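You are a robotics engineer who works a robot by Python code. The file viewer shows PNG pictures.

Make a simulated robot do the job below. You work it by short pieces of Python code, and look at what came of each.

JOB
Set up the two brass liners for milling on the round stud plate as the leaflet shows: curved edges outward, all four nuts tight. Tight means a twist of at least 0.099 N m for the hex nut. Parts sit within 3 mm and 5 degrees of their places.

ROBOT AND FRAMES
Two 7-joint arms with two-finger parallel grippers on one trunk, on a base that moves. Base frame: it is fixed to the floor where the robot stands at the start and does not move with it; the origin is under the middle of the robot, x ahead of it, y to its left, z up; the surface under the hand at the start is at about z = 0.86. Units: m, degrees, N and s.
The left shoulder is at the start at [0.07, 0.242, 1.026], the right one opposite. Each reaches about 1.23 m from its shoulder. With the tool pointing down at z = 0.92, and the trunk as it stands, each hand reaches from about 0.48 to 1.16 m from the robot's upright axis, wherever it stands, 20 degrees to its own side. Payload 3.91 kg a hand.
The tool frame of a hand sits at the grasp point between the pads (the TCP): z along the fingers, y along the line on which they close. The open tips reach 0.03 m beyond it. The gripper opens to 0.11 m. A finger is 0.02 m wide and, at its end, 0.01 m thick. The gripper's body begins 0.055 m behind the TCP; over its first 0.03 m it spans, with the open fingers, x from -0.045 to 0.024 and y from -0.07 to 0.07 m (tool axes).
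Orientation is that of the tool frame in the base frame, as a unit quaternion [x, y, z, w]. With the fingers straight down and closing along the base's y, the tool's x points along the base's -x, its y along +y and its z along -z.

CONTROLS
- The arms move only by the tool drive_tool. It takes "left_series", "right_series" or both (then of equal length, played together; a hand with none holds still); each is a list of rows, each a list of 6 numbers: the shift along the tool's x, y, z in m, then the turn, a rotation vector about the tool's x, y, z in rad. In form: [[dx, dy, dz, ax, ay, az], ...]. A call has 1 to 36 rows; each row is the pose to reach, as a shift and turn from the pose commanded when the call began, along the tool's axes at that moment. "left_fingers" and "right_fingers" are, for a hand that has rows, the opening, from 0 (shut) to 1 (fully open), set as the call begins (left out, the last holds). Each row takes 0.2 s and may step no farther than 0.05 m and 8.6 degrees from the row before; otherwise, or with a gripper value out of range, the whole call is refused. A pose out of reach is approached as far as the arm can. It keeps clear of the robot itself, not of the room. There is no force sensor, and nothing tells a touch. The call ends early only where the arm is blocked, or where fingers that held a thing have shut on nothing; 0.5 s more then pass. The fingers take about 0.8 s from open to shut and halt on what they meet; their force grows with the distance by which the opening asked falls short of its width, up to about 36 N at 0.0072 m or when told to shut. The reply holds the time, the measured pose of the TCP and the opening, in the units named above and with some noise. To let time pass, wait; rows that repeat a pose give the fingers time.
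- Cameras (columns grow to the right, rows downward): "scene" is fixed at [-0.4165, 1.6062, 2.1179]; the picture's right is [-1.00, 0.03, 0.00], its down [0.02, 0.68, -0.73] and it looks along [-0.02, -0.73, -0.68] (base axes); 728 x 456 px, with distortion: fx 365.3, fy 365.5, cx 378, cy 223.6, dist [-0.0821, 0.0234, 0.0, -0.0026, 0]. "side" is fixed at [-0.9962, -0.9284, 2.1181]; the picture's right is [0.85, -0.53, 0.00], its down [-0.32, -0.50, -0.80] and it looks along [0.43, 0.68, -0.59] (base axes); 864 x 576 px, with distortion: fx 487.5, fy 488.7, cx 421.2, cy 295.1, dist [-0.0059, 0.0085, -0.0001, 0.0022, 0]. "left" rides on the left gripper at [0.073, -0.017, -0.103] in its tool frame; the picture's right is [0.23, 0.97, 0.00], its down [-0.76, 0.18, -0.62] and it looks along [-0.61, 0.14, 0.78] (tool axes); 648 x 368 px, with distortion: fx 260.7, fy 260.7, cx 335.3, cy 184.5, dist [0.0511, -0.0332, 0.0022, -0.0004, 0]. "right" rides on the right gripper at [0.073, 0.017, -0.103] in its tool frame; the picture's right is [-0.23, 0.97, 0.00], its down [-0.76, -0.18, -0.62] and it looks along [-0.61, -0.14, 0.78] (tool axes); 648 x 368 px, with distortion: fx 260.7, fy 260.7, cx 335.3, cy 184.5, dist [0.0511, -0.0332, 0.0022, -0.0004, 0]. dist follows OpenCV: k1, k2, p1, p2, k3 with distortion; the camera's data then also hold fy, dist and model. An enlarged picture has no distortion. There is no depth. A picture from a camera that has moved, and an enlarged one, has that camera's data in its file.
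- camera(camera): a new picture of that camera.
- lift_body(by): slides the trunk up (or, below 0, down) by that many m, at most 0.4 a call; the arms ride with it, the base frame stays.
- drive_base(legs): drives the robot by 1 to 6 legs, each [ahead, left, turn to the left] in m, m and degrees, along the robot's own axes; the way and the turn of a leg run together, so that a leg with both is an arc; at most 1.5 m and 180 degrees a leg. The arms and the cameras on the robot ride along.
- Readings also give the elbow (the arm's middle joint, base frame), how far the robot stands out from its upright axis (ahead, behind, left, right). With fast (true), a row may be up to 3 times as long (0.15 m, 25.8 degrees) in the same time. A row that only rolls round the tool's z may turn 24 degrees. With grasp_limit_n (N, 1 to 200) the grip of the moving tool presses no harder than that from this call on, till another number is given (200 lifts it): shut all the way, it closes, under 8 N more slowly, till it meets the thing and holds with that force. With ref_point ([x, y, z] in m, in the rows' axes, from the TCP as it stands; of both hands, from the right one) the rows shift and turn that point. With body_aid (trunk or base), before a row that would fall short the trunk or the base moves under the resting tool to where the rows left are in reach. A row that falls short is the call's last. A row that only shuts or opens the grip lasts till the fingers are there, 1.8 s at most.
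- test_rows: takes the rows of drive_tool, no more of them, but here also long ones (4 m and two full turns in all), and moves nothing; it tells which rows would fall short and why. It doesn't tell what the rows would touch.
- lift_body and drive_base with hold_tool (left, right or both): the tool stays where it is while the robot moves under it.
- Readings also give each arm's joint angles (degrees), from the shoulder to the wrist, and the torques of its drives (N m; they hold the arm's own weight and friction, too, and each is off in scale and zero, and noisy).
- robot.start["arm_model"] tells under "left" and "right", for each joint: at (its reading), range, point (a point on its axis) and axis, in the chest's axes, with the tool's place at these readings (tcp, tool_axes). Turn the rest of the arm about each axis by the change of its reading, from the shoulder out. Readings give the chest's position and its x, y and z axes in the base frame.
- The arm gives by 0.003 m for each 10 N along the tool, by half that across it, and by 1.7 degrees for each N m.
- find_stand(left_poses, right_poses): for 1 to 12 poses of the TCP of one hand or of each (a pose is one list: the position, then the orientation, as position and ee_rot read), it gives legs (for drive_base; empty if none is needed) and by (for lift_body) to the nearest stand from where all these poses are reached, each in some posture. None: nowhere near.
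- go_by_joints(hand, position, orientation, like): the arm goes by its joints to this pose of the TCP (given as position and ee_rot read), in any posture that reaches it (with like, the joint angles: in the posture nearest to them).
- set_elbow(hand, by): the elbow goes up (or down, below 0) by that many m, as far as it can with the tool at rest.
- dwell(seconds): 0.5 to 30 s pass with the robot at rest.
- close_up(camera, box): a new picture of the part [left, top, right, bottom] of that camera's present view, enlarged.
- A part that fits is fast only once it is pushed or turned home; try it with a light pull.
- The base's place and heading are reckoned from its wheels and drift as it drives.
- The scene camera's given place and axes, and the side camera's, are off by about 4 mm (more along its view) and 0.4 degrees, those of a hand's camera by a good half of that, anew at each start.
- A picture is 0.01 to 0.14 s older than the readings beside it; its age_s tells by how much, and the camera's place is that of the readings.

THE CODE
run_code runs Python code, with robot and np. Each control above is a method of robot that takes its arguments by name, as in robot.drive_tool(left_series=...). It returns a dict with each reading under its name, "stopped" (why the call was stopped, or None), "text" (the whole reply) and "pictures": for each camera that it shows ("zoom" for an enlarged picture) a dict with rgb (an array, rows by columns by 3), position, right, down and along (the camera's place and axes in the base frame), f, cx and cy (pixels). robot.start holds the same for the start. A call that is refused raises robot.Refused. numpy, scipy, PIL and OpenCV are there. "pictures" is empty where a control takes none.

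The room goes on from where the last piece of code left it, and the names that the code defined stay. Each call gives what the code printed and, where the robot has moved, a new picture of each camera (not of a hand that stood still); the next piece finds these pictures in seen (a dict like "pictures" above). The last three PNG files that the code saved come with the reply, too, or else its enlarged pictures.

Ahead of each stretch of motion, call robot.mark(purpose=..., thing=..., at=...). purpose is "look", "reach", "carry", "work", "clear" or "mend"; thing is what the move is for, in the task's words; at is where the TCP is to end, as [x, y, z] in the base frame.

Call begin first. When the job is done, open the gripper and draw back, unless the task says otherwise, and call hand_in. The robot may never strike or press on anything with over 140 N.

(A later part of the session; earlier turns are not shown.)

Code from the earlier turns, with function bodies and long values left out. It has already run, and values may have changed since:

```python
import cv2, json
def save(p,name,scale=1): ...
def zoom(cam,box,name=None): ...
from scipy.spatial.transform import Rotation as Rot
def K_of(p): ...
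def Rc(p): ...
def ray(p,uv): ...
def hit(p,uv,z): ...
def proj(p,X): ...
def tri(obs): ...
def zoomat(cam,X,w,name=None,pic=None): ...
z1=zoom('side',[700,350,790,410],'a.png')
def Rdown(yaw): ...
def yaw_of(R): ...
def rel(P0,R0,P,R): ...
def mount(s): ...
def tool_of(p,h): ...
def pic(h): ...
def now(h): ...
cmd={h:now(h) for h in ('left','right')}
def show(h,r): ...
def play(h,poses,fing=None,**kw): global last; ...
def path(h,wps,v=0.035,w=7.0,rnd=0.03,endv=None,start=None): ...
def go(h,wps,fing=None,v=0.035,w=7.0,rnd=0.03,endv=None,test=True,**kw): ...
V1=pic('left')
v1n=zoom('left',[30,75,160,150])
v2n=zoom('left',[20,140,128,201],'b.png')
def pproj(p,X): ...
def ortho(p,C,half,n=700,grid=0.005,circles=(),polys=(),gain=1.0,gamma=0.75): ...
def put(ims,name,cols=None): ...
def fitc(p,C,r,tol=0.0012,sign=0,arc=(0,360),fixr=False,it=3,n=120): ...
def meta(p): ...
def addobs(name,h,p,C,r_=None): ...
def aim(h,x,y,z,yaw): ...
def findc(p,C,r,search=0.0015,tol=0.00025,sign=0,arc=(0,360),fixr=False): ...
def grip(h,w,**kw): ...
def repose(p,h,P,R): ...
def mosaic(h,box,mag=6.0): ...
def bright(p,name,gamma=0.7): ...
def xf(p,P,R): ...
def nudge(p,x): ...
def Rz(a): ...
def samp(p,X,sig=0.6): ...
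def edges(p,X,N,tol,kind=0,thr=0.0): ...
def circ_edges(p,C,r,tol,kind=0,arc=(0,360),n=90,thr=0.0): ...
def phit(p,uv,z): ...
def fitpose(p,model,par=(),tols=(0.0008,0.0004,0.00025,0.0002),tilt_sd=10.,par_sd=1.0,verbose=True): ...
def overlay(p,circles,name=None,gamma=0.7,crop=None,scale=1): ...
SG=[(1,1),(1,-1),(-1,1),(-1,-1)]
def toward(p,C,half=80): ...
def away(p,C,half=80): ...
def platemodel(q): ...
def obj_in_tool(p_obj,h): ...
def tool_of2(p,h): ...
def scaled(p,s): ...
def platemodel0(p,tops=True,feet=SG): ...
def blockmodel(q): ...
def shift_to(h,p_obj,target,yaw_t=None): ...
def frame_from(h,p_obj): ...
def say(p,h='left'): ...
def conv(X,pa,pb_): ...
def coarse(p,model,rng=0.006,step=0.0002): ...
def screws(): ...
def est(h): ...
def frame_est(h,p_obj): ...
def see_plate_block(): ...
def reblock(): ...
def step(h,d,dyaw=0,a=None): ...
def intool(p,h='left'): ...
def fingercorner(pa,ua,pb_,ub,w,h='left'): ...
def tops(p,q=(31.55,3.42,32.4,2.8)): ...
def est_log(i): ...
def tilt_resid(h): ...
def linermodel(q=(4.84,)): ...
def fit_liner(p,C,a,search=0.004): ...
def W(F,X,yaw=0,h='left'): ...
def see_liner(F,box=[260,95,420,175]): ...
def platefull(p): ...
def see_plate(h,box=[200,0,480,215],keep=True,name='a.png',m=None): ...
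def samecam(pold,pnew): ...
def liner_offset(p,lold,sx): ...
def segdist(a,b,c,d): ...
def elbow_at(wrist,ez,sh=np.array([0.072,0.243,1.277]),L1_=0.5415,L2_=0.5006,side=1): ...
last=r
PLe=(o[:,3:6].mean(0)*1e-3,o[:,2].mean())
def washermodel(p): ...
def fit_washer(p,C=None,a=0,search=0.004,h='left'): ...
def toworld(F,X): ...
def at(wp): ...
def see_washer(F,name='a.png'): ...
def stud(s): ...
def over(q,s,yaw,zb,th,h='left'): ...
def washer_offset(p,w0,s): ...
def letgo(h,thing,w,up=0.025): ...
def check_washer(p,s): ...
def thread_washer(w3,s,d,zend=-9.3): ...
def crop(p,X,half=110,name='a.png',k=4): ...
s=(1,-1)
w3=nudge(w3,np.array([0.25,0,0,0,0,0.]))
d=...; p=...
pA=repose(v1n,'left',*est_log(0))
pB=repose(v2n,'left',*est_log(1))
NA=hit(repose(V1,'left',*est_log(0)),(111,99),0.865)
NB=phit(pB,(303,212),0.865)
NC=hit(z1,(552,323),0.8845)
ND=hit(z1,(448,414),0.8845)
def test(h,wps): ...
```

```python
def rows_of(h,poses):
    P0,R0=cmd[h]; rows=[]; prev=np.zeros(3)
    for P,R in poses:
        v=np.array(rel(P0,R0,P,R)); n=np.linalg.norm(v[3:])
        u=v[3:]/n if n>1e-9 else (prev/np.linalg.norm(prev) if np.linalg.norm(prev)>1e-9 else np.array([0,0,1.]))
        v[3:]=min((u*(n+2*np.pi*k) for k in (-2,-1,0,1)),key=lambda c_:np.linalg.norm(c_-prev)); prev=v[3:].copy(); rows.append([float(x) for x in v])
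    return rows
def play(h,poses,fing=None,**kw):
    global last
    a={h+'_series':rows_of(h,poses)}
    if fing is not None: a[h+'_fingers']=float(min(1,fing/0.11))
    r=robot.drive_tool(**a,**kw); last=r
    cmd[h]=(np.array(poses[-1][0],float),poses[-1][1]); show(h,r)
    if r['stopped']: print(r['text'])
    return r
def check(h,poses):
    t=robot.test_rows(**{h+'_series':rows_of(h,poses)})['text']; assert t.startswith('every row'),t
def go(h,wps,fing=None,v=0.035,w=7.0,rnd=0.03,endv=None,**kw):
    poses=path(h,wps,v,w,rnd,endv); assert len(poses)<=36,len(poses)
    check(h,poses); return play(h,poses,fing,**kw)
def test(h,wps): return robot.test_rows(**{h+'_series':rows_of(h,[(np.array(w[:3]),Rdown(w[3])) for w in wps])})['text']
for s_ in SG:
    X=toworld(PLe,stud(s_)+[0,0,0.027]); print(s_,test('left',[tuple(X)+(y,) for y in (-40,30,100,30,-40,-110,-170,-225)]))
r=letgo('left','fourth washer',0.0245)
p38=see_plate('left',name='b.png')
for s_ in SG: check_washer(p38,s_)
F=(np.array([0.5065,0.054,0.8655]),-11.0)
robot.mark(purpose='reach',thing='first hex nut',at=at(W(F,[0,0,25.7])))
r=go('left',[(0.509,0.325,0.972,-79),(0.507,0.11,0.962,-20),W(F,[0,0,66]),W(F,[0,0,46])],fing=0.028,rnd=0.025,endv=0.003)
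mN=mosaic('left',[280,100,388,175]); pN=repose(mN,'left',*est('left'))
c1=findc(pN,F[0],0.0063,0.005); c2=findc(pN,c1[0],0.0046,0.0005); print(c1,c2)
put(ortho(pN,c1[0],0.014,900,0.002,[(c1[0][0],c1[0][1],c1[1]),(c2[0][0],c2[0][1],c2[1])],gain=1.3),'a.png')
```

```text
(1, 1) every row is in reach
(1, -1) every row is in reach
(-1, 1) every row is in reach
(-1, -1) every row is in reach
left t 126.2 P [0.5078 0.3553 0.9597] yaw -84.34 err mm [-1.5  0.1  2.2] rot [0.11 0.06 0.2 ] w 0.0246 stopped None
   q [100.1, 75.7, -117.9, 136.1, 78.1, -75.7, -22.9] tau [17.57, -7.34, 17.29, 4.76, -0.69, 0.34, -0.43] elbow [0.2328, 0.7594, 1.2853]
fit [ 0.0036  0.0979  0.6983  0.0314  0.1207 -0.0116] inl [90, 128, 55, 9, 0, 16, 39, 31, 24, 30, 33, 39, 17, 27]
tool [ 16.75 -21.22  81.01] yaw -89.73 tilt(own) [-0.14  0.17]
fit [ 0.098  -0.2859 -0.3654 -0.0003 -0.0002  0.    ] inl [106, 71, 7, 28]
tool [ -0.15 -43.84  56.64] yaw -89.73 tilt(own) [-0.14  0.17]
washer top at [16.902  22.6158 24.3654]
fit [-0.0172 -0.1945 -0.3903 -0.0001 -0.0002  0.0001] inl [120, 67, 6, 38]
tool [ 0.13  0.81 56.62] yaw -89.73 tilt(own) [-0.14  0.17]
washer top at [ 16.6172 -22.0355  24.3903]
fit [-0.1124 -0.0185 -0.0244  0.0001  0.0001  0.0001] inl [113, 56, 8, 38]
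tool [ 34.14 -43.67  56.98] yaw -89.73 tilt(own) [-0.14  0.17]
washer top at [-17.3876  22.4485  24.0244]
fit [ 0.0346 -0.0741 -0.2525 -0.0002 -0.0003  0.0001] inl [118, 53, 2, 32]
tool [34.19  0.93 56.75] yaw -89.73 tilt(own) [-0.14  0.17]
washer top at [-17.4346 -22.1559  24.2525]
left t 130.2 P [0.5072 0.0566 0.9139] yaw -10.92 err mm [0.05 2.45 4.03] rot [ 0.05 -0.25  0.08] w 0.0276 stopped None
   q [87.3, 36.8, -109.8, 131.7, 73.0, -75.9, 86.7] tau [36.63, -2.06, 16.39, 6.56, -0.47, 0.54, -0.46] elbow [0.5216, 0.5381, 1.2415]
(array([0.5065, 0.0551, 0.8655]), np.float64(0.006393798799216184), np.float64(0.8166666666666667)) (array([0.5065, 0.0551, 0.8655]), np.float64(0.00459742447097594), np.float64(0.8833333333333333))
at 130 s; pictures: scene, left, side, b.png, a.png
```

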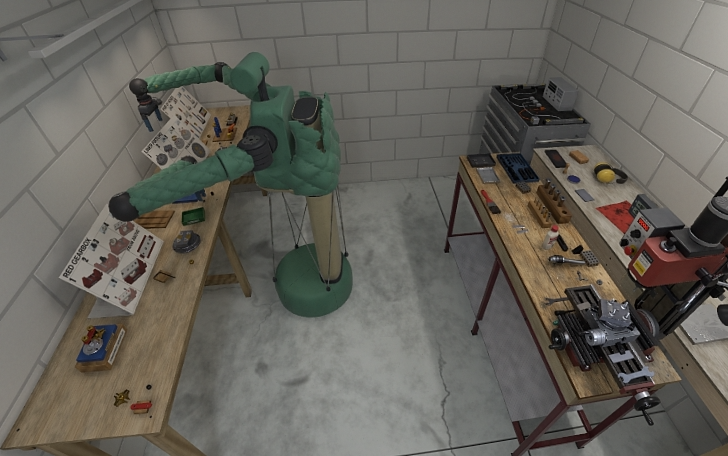

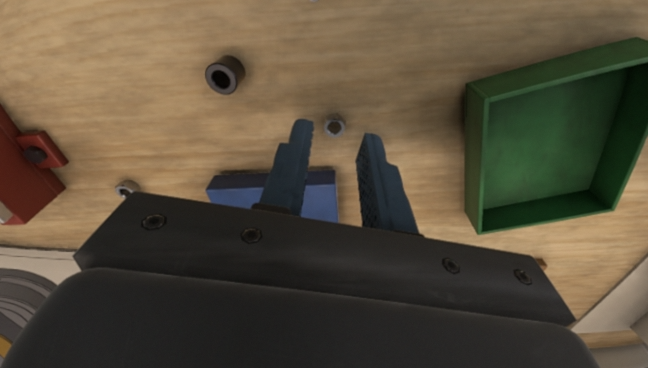

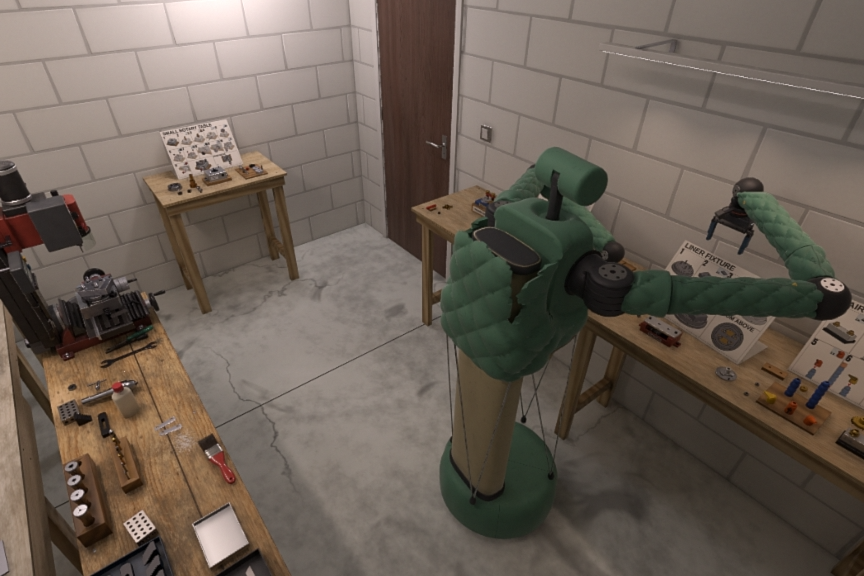

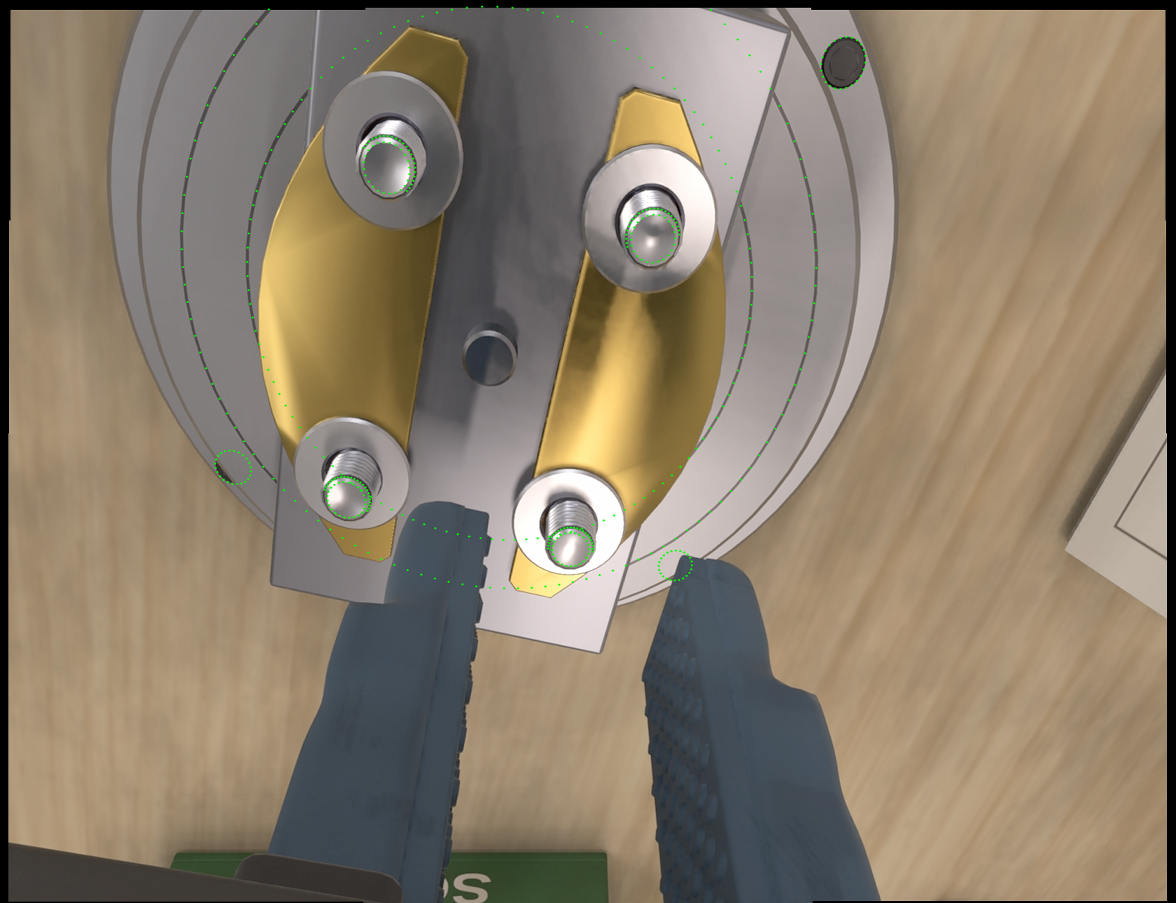

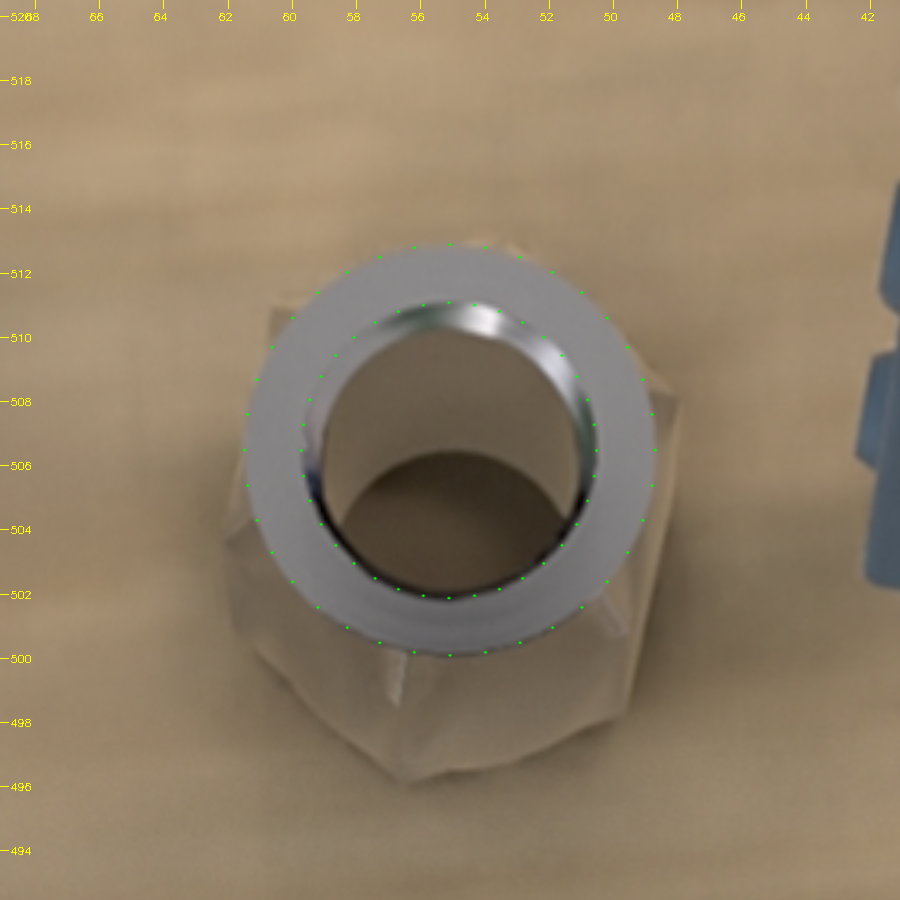

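```python
NR=[0.006385,0.00459]; NH=8.0
def nutmodel(p):
    Z=np.zeros(3); return [(Z,NR[0],0,(0,360),120),(Z,NR[1],0,(0,360),100)]
def fit_nut(p,C=None,a=0,search=0.004,h='left'):
    q=p if C is None else xf(p,C,Rz(a)); md=nutmodel(q)
    q,_=fitpose(coarse(q,md,search,0.0001),lambda _:md,tols=(0.00025,0.0002,0.00015,0.00012),tilt_sd=0.02); say(q,h); return q
def see_nut(F,h='left',name='a.png',search=0.004):
    m=mosaic(h,[280,95,388,185]); q=fit_nut(repose(m,h,*est(h)),*F,search,h)
    hexa=[[(0.0075*np.cos(a),0.0075*np.sin(a)) for a in np.radians(np.arange(0,360,60))]]
    if name: put([cv2.resize(overlay(q,nutmodel(q)),(720,600)),ortho(q,[0,0,-0.0008],0.012,600,0.002,polys=hexa,gain=1.3)],name)
    return q
n1=fit_nut(pN,*F); F=frame_est('left',n1); print(F)
a1=shift_to('left',n1,[0,0,0.040],-0.7); a2=shift_to('left',n1,[0,0,0.0262],-0.7)
r=go('left',[a1,a2],v=0.007,rnd=0.003,endv=0.0015,fing=0.022)
n2=see_nut(F); print(frame_est('left',n2))
```

```text
fit [ 0.2247  0.0418 -0.1993  0.0002 -0.0005 -0.0001] inl [97, 84]
tool [ 0.67  0.97 47.57] yaw 0.08 tilt(own) [ 0.12 -0.23]
(array([0.5064, 0.0551, 0.8657]), np.float64(-10.999931804066106))
left t 131.4 P [0.5072 0.0534 0.8915] yaw -11.85 err mm [ 0.98 -0.    2.92] rot [ 0.19 -0.11 -0.07] w 0.0217 stopped None
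   q [85.5, 36.2, -110.8, 130.6, 70.8, -75.1, 86.0] tau [35.21, -0.98, 15.0, 7.13, -0.29, 0.29, -0.38] elbow [0.5233, 0.5332, 1.227]
fit [ 0.4475  0.1697 -0.8571 -0.0003  0.0016  0.0001] inl [112, 98]
tool [ 0.94 -1.6  24.17] yaw -0.78 tilt(own) [ 0.16 -0.09]
(array([0.5064, 0.0554, 0.8666]), np.float64(-11.000008337058972))
at 131 s; pictures: scene, left, side, a.png
```

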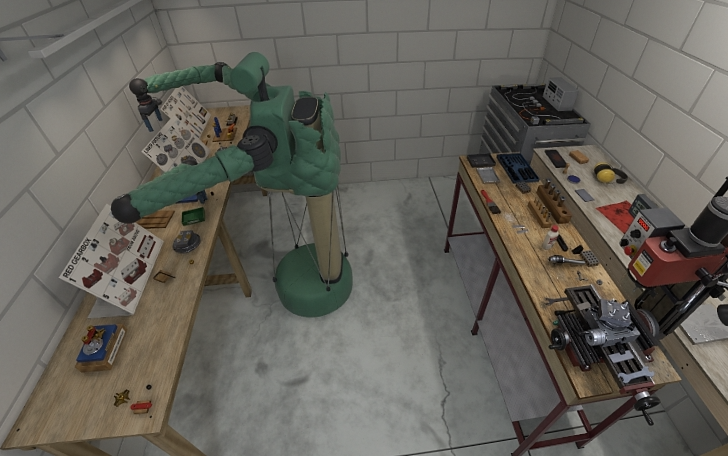

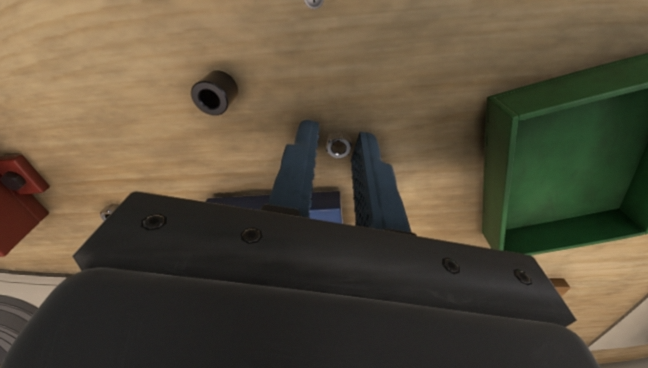

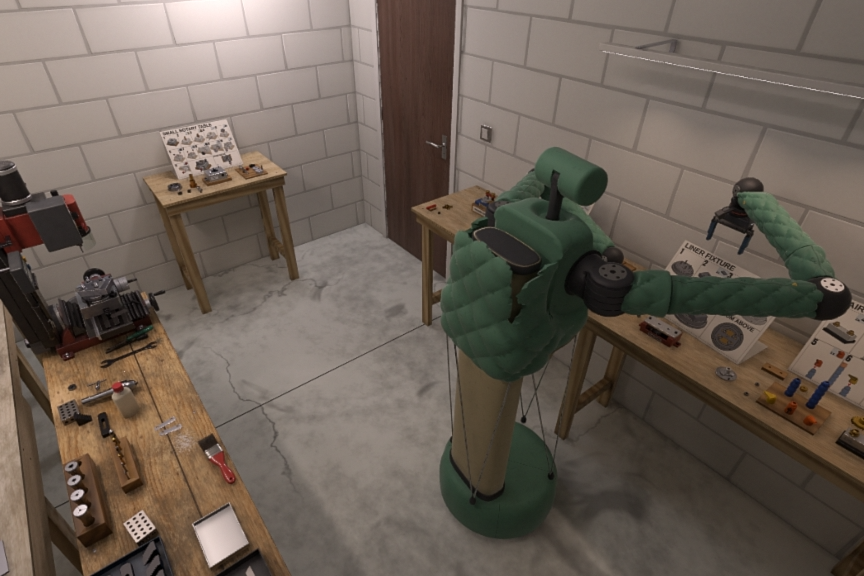

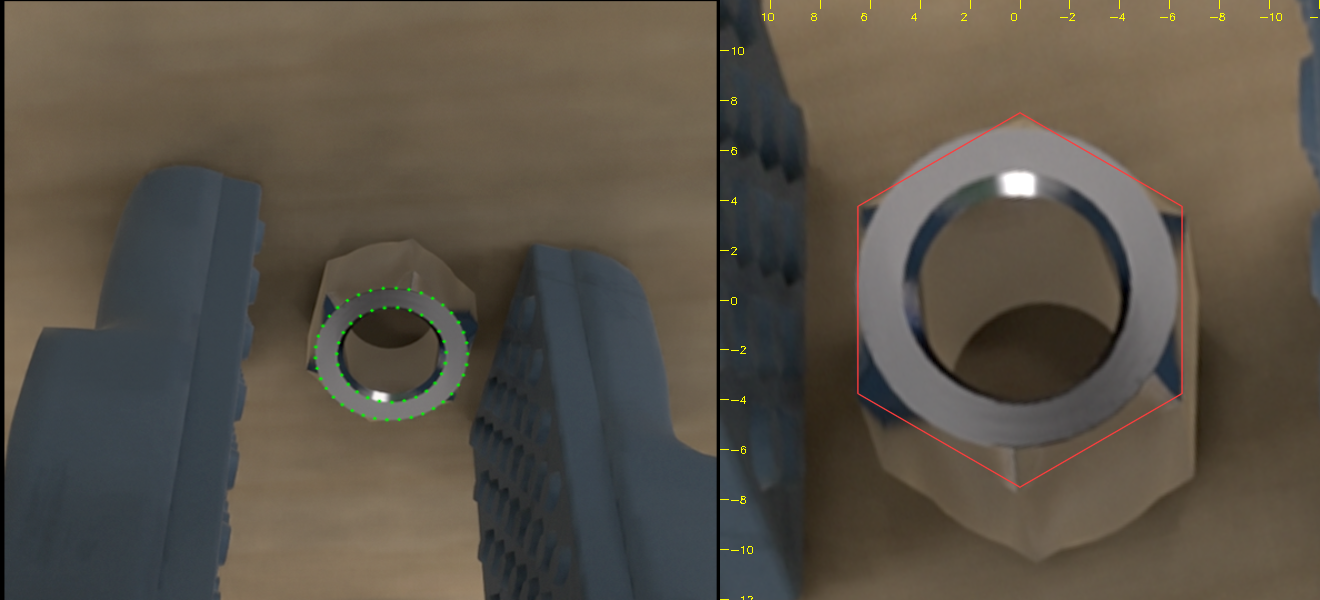

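```python
r=go('left',[shift_to('left',n2,[0.0001,-0.0002,0.0261],-0.5)],v=0.002)
n3=see_nut(F,name='b.png'); T=tool_of2(n3,'left')[0]*1e3
assert abs(T[0])<0.7 and 25.0<T[2]<27.2
r=grip('left',0.0,grasp_limit_n=20)
n4=see_nut(F)
```

```text
left t 132.2 P [0.506  0.0558 0.892 ] yaw -11.37 err mm [0.32 0.88 1.54] rot [0.18 0.   0.13] w 0.0214 stopped None
   q [85.5, 36.4, -110.7, 130.8, 70.9, -75.3, 86.5] tau [36.32, -1.68, 16.16, 6.39, -0.37, 0.4, -0.47] elbow [0.5224, 0.5344, 1.2272]
fit [ 0.2835  0.0952 -0.3745  0.0006  0.0003  0.0001] inl [97, 90]
tool [-0.96 -0.55 25.83] yaw -0.25 tilt(own) [0.2  0.03]
Traceback (most recent call last):
  File "code82", line 4, in <module>
    assert abs(T[0])<0.7 and 25.0<T[2]<27.2
           ^^^^^^^^^^^^^^^^^^^^^^^^^^^^^^^^
AssertionError
at 132 s; pictures: scene, side, b.png
```

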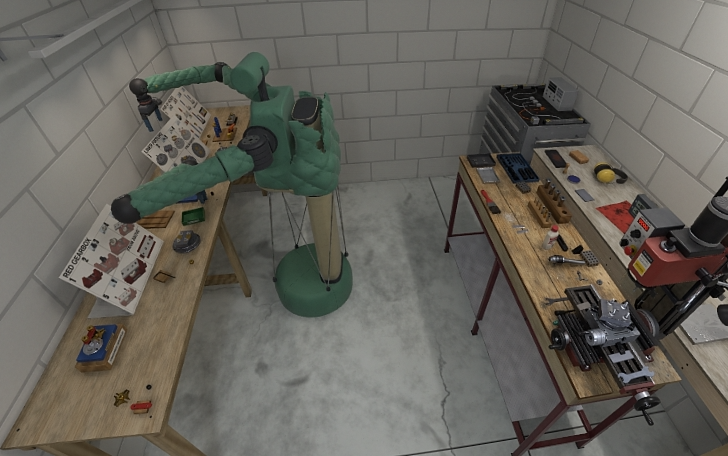

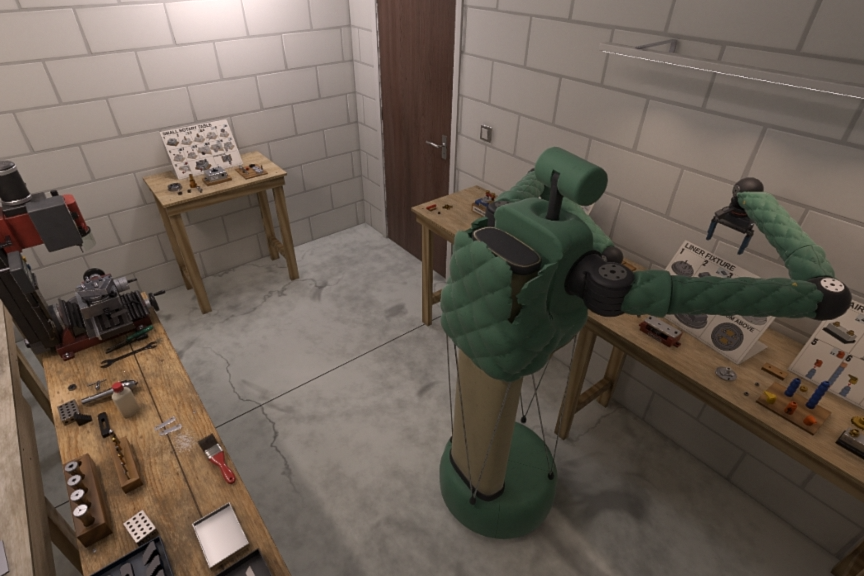

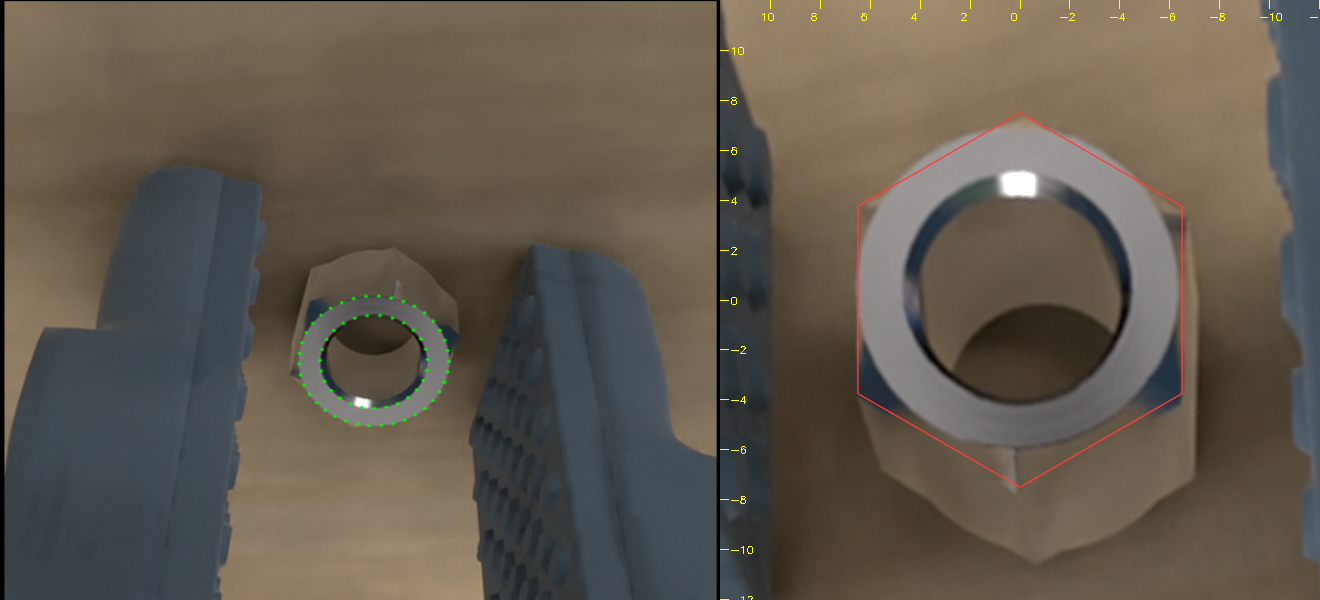

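```python
r=grip('left',0.0,grasp_limit_n=20)
n4=see_nut(F,name='b.png')
assert 0.012<r['left_width']<0.0137
s=(-1,1)
Y0=92
robot.mark(purpose='carry',thing='first hex nut',at=at(over(n4,s,Y0,-2,NH)))
P=cmd['left'][0]
r=go('left',[(P[0],P[1],0.96,-11.4),(0.49,0.22,0.975,42),over(n4,s,Y0,26,NH),over(n4,s,Y0,4.5,NH)],rnd=0.025,endv=0.002)
def nut_offset(p,n0,s,h='left',search=0.001):
    q=samecam(n0,p); md=nutmodel(q)
    q,_=fitpose(coarse(q,md,search,0.0001),lambda _:md,tols=(0.00025,0.0002,0.00015,0.00012),tilt_sd=2.0,verbose=False)
    sl=phit(samecam(n0,p),pproj(q,np.zeros(3)),0)*1e3; tl=Rot.from_matrix(Rc(q)@Rc(n0).T).as_rotvec(degrees=True)
    d=1e3*(conv([0,0,-NH*1e-3],n0,p)-stud(s)); print('offset',d,'slip in hand',sl[:2],'tilt',tl[:2],'refit',1e3*(conv([0,0,-NH*1e-3],q,p)-stud(s))); return d
p=see_plate('left'); d=nut_offset(p,n4,s)
```

```text
left t 133.1 P [0.5056 0.0561 0.8919] yaw -11.32 err mm [-0.05  1.2   1.41] rot [-0.24  0.09  0.18] w 0.0124 stopped None
   q [85.4, 36.6, -110.5, 130.9, 71.1, -75.0, 86.2] tau [36.52, -1.63, 16.37, 6.66, -0.52, 0.43, -0.38] elbow [0.5206, 0.5385, 1.2281]
fit [ 0.1842  0.0703 -0.2201  0.0012  0.0007 -0.    ] inl [77, 83]
tool [-1.22 -0.02 26.27] yaw -0.23 tilt(own) [-0.18  0.02]
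left t 138.4 P [0.4691 0.3942 0.95  ] yaw 97.18 err mm [-2.    0.13  1.07] rot [ 0.21  0.23 -0.28] w 0.0124 stopped None
   q [85.0, 83.8, -104.5, 138.5, 74.5, -77.7, 153.8] tau [17.07, 1.08, 15.51, 5.92, -0.37, 0.47, -0.44] elbow [0.163, 0.7765, 1.2602]
fit [ 0.1273 -0.2114  0.776  -0.0533 -0.0776  0.0708] inl [82, 117, 15, 0, 0, 53, 30, 35, 40, 34, 7, 6, 31, 40]
tool [-18.13  21.11  71.05] yaw 91.84 tilt(own) [ 0.1  -0.15]
offset [-1.3699  0.0871  4.7291] slip in hand [-0.0386 -0.0035] tilt [0.285 0.356] refit [-1.317   0.0622  4.7935]
at 138 s; pictures: scene, left, side, b.png, a.png
```

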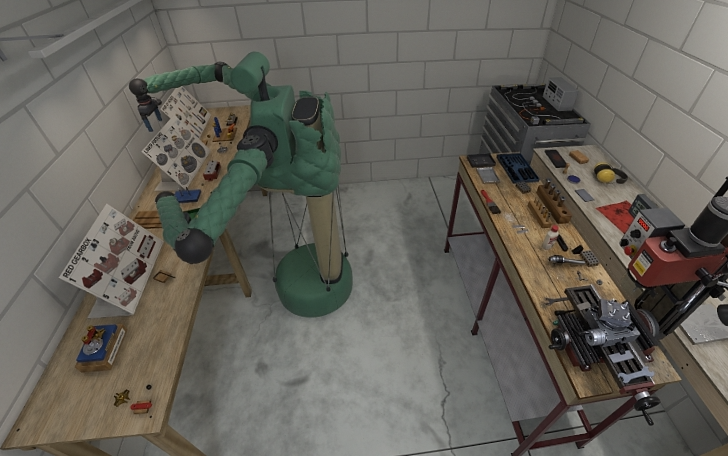

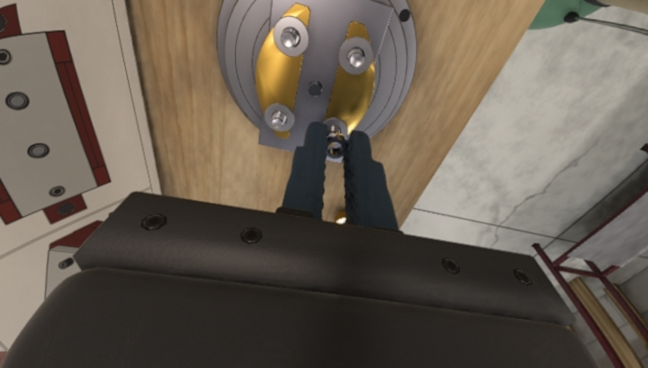

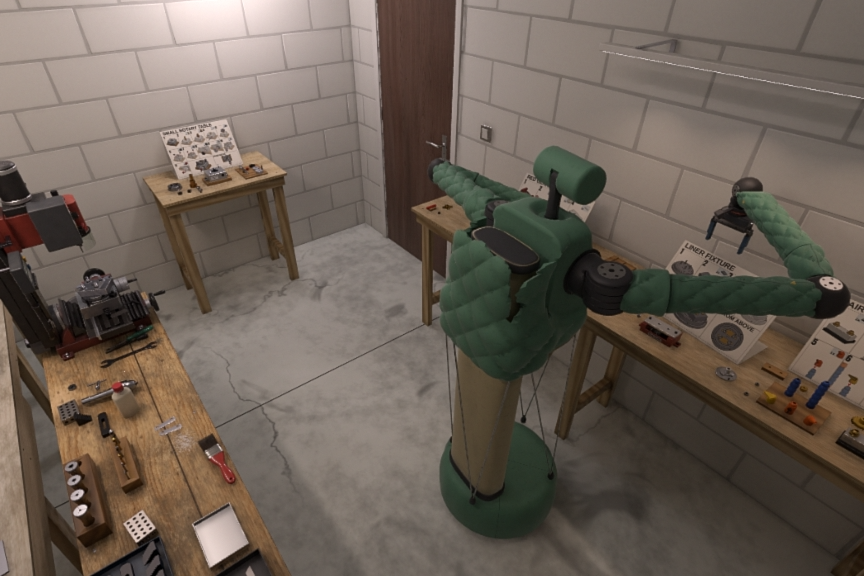

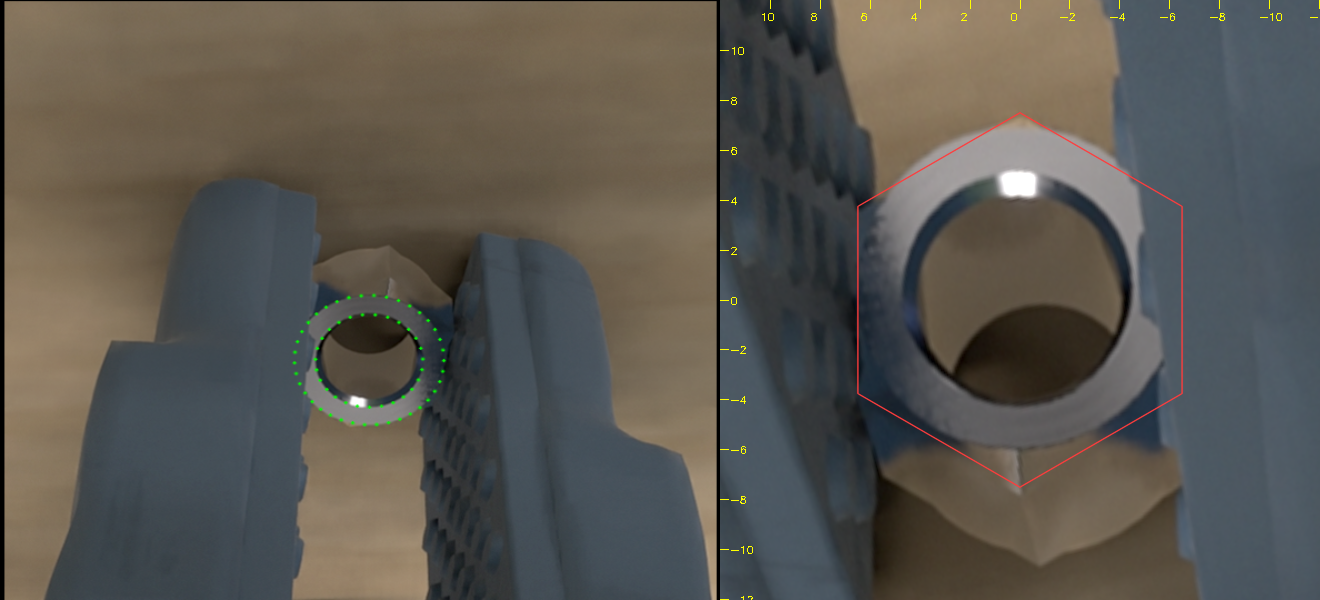

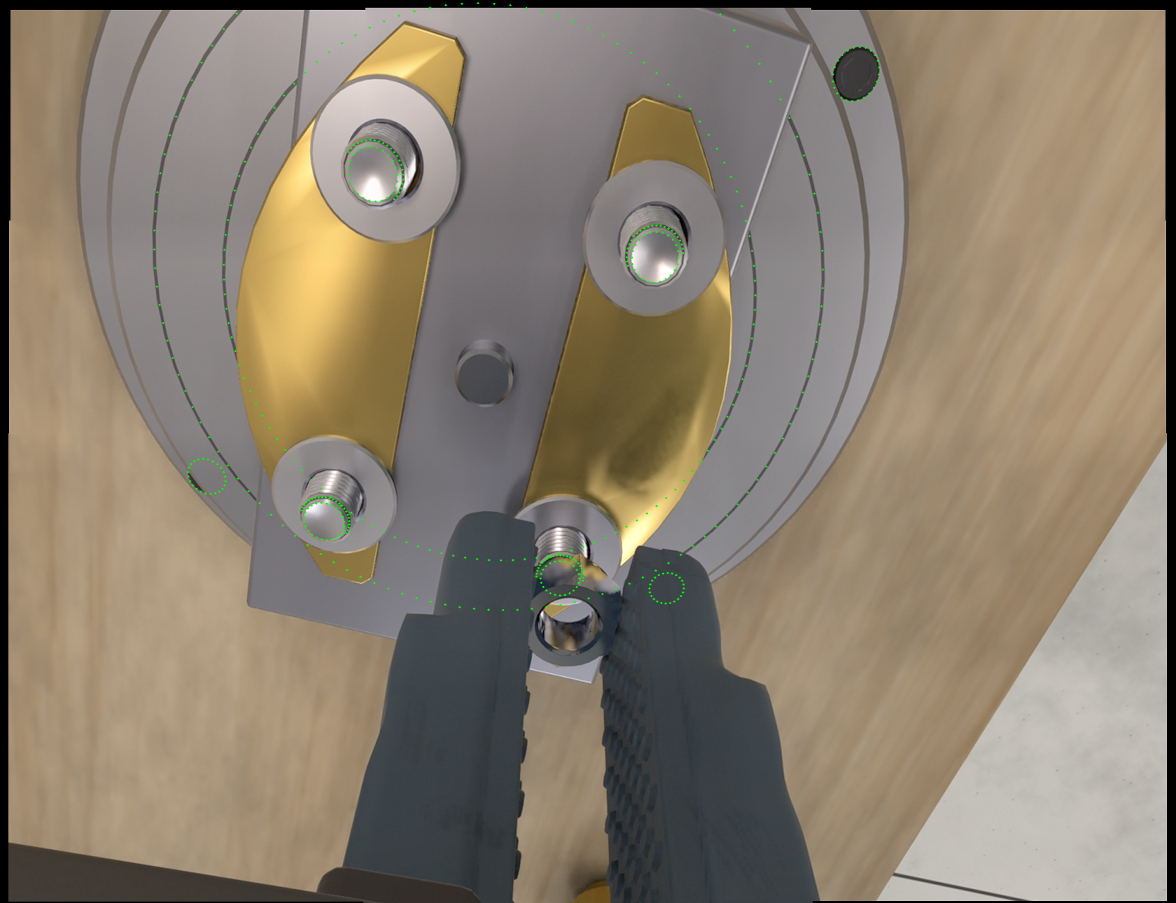

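```python
r=go('left',[step('left',[-d[0]*0.7,-d[1]*0.7,-2]),step('left',[-d[0]*0.7,-d[1]*0.7,-d[2]+0.3])],v=0.002,rnd=0.001,endv=0.0015)
p=see_plate('left'); d=nut_offset(p,n4,s)
```

```text
left t 139.3 P [0.4725 0.3937 0.9463] yaw 97.21 err mm [ 0.42 -0.39  1.83] rot [ 0.22  0.05 -0.25] w 0.0124 stopped None
   q [84.6, 83.5, -104.6, 138.1, 74.1, -77.3, 153.8] tau [16.53, 0.54, 15.51, 5.41, -0.52, 0.55, -0.38] elbow [0.1654, 0.7754, 1.2595]
fit [ 0.173  -0.0015 -0.0024 -0.0347 -0.0321  0.0478] inl [84, 119, 11, 0, 4, 51, 30, 33, 40, 35, 8, 17, 27, 40]
tool [-16.46  21.39  66.21] yaw 91.83 tilt(own) [ 0.1  -0.12]
offset [ 0.3052  0.3561 -0.1118] slip in hand [-0.042  -0.0011] tilt [0.3122 0.4302] refit [ 0.3572  0.3461 -0.0608]
at 139 s; pictures: scene, left, side, a.png
```

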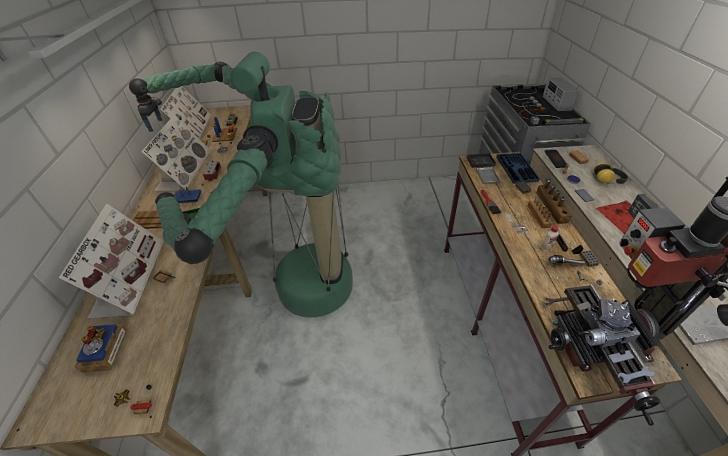

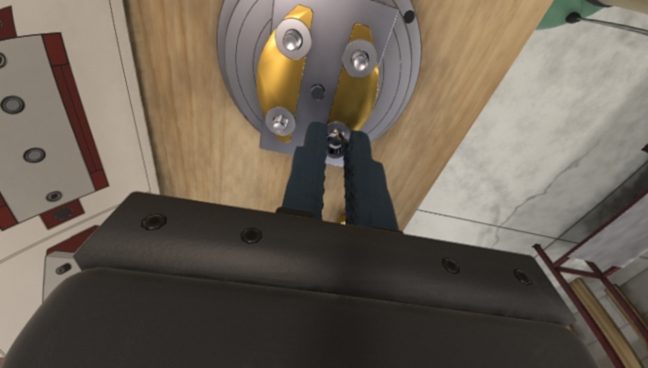

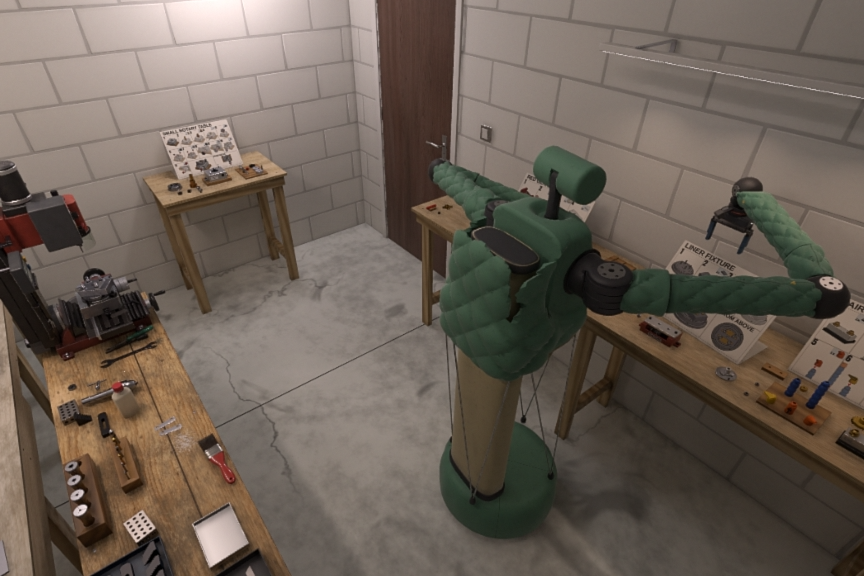

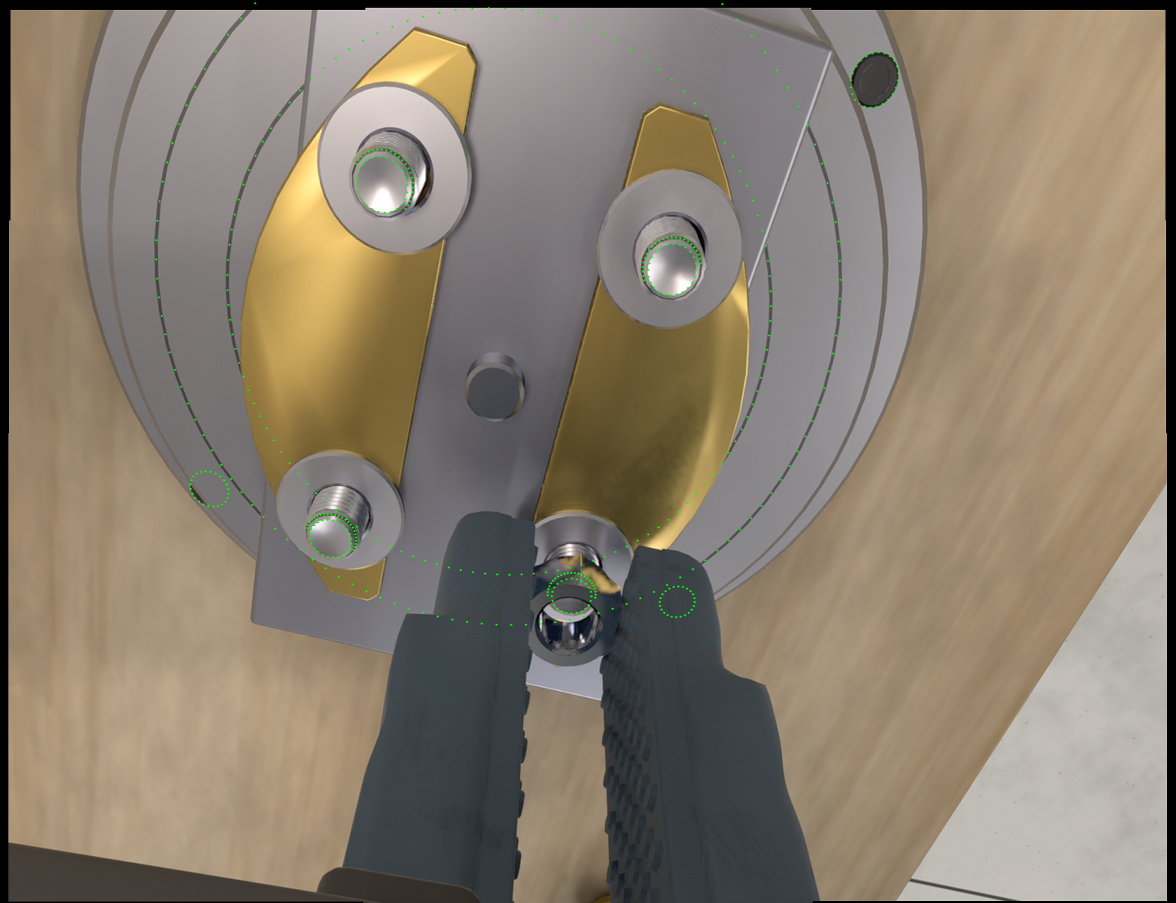

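```python
r=go('left',[step('left',[-0.3,-0.35,-0.8]),step('left',[-0.3,-0.35,-3.2])],v=0.0012,rnd=0.0005)
p=see_plate('left',name=None); d=nut_offset(p,n4,s); _=crop(p,stud(s))
```

```text
left t 140.1 P [0.4709 0.3942 0.9433] yaw 97.26 err mm [-0.91  0.48  2.04] rot [ 0.17  0.18 -0.21] w 0.0124 stopped None
   q [84.4, 83.5, -104.7, 138.1, 73.9, -77.1, 153.9] tau [16.87, 0.45, 15.88, 6.61, -0.28, 0.64, -0.42] elbow [0.1654, 0.7754, 1.2595]
fit [-0.0557 -0.1234  0.471  -0.0856 -0.0874  0.022 ] inl [76, 120, 10, 0, 2, 51, 32, 29, 40, 34, 5, 18, 26, 40]
tool [-16.93  21.45  64.05] yaw 91.83 tilt(own) [ 0.11 -0.14]
offset [-0.1754  0.4221 -2.2725] slip in hand [-0.1786 -0.0577] tilt [0.2241 0.2285] refit [-0.1259  0.4464 -2.5608]
at 140 s; pictures: scene, side, a.png
```

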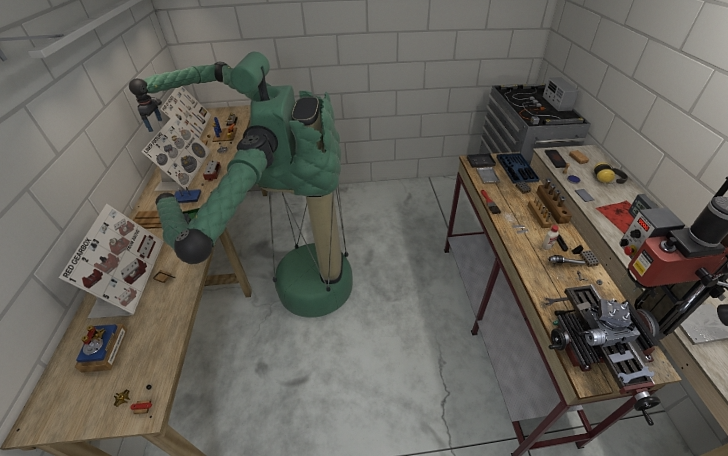

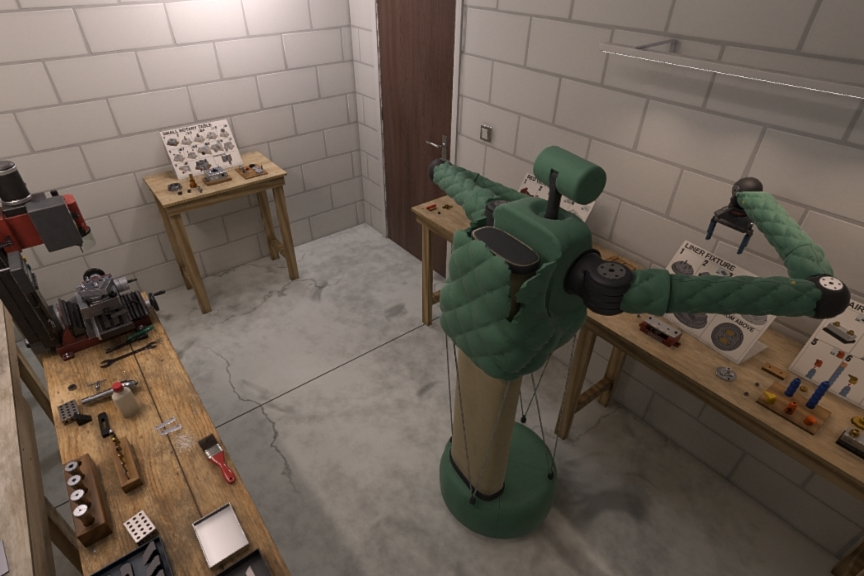

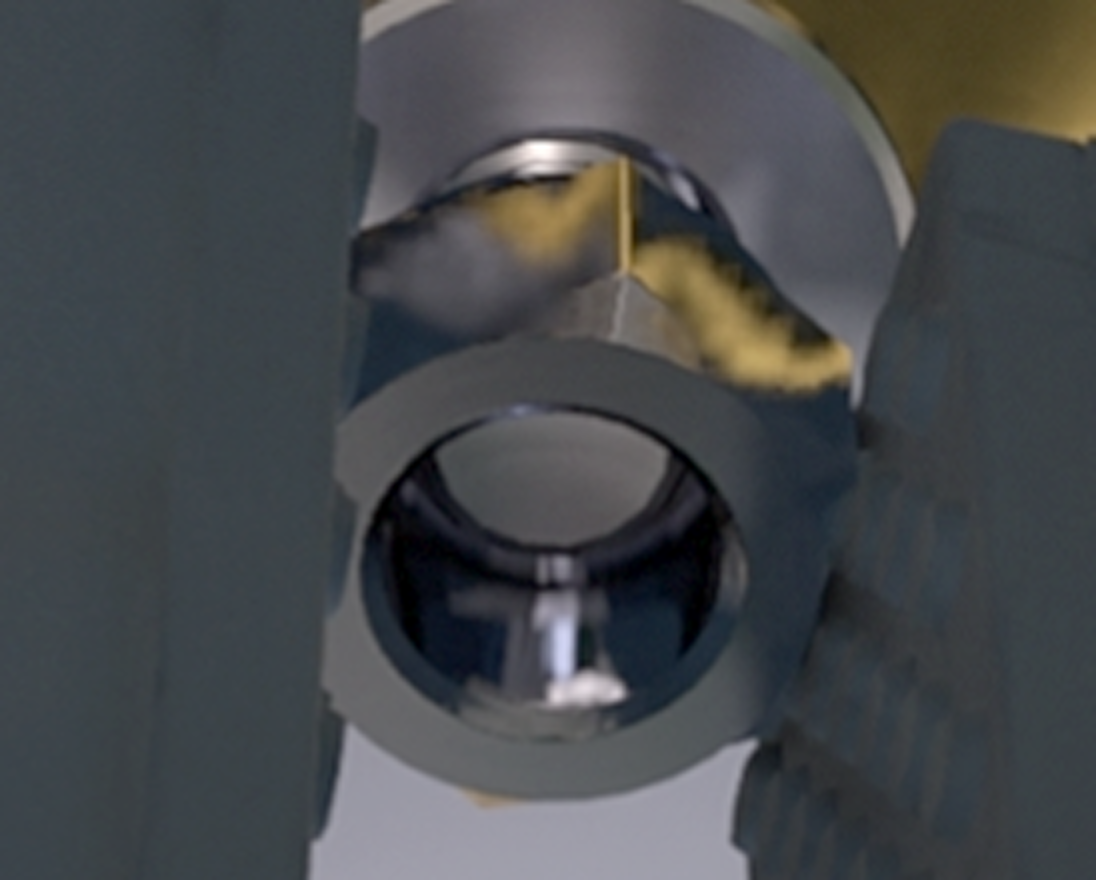

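```python
def turn_poses(h,ang,dz=0.0,ecc=(0,0),dxy=(0,0),press=0.0,rate=23.0,first=12.0,lastr=12.0):
    """turn by ang about the vertical through the point ecc (mm, own axes), sinking dz evenly; press and dxy (plate axes) come early"""
    P,R=cmd[h]; y0=yaw_of(R); e=np.r_[ecc,0]*1e-3; C=P+Rz(y0).apply(e); A=abs(ang)
    first=min(first,rate); lastr=min(lastr,rate)
    if A>first+lastr:
        n=int(np.ceil((A-first-lastr)/rate)); st_=[first]+[(A-first-lastr)/n]*n+[lastr]
    else: st_=[A/2,A/2]
    out=[]
    for i,a in enumerate(np.cumsum(st_)):
        y=y0+np.sign(ang)*a; k=min(1,(i+1)/2)
        out.append((C+Rz(PLe[1]).apply(np.r_[dxy,0])*1e-3*k+[0,0,(dz*a/A-press*k)*1e-3]-Rz(y).apply(e),Rdown(y)))
    return out
robot.mark(purpose='work',thing='first hex nut',at=at(over(n4,s,Y0,-8,NH)))
poses=turn_poses('left',-150,-0.5,(1.05,0),(0,-0.2),0.7,rate=16,first=8)
check('left',poses)
try: r=play('left',poses,grasp_limit_n=30)
except robot.Refused as e: print('refused',e)
p=see_plate('left',name='b.png'); d=nut_offset(p,n4,s); _=crop(p,stud(s))
```

```text
left t 142.7 P [0.469  0.3958 0.9437] yaw -52.40 err mm [-2.03  0.38  3.66] rot [0.01 0.17 0.13] w 0.0122 stopped None
   q [90.8, 83.6, -111.1, 138.1, 74.3, -76.5, 4.2] tau [14.76, -2.93, 14.24, 6.67, -0.28, 0.86, -0.43] elbow [0.1659, 0.7742, 1.2623]
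fit [ 0.1564 -0.0968 -0.0165 -0.0651 -0.0288  0.0107] inl [67, 113, 32, 1, 54, 35, 3, 1, 9, 12, 4, 21, 16, 19]
tool [-17.37  23.03  63.5 ] yaw -57.76 tilt(own) [-0.12  0.09]
offset [ 0.3059 -0.2608 -2.829 ] slip in hand [-0.1609 -0.0559] tilt [0.4263 1.0604] refit [ 0.5164 -0.6264 -3.5722]
at 143 s; pictures: scene, left, side, b.png, a.png
```

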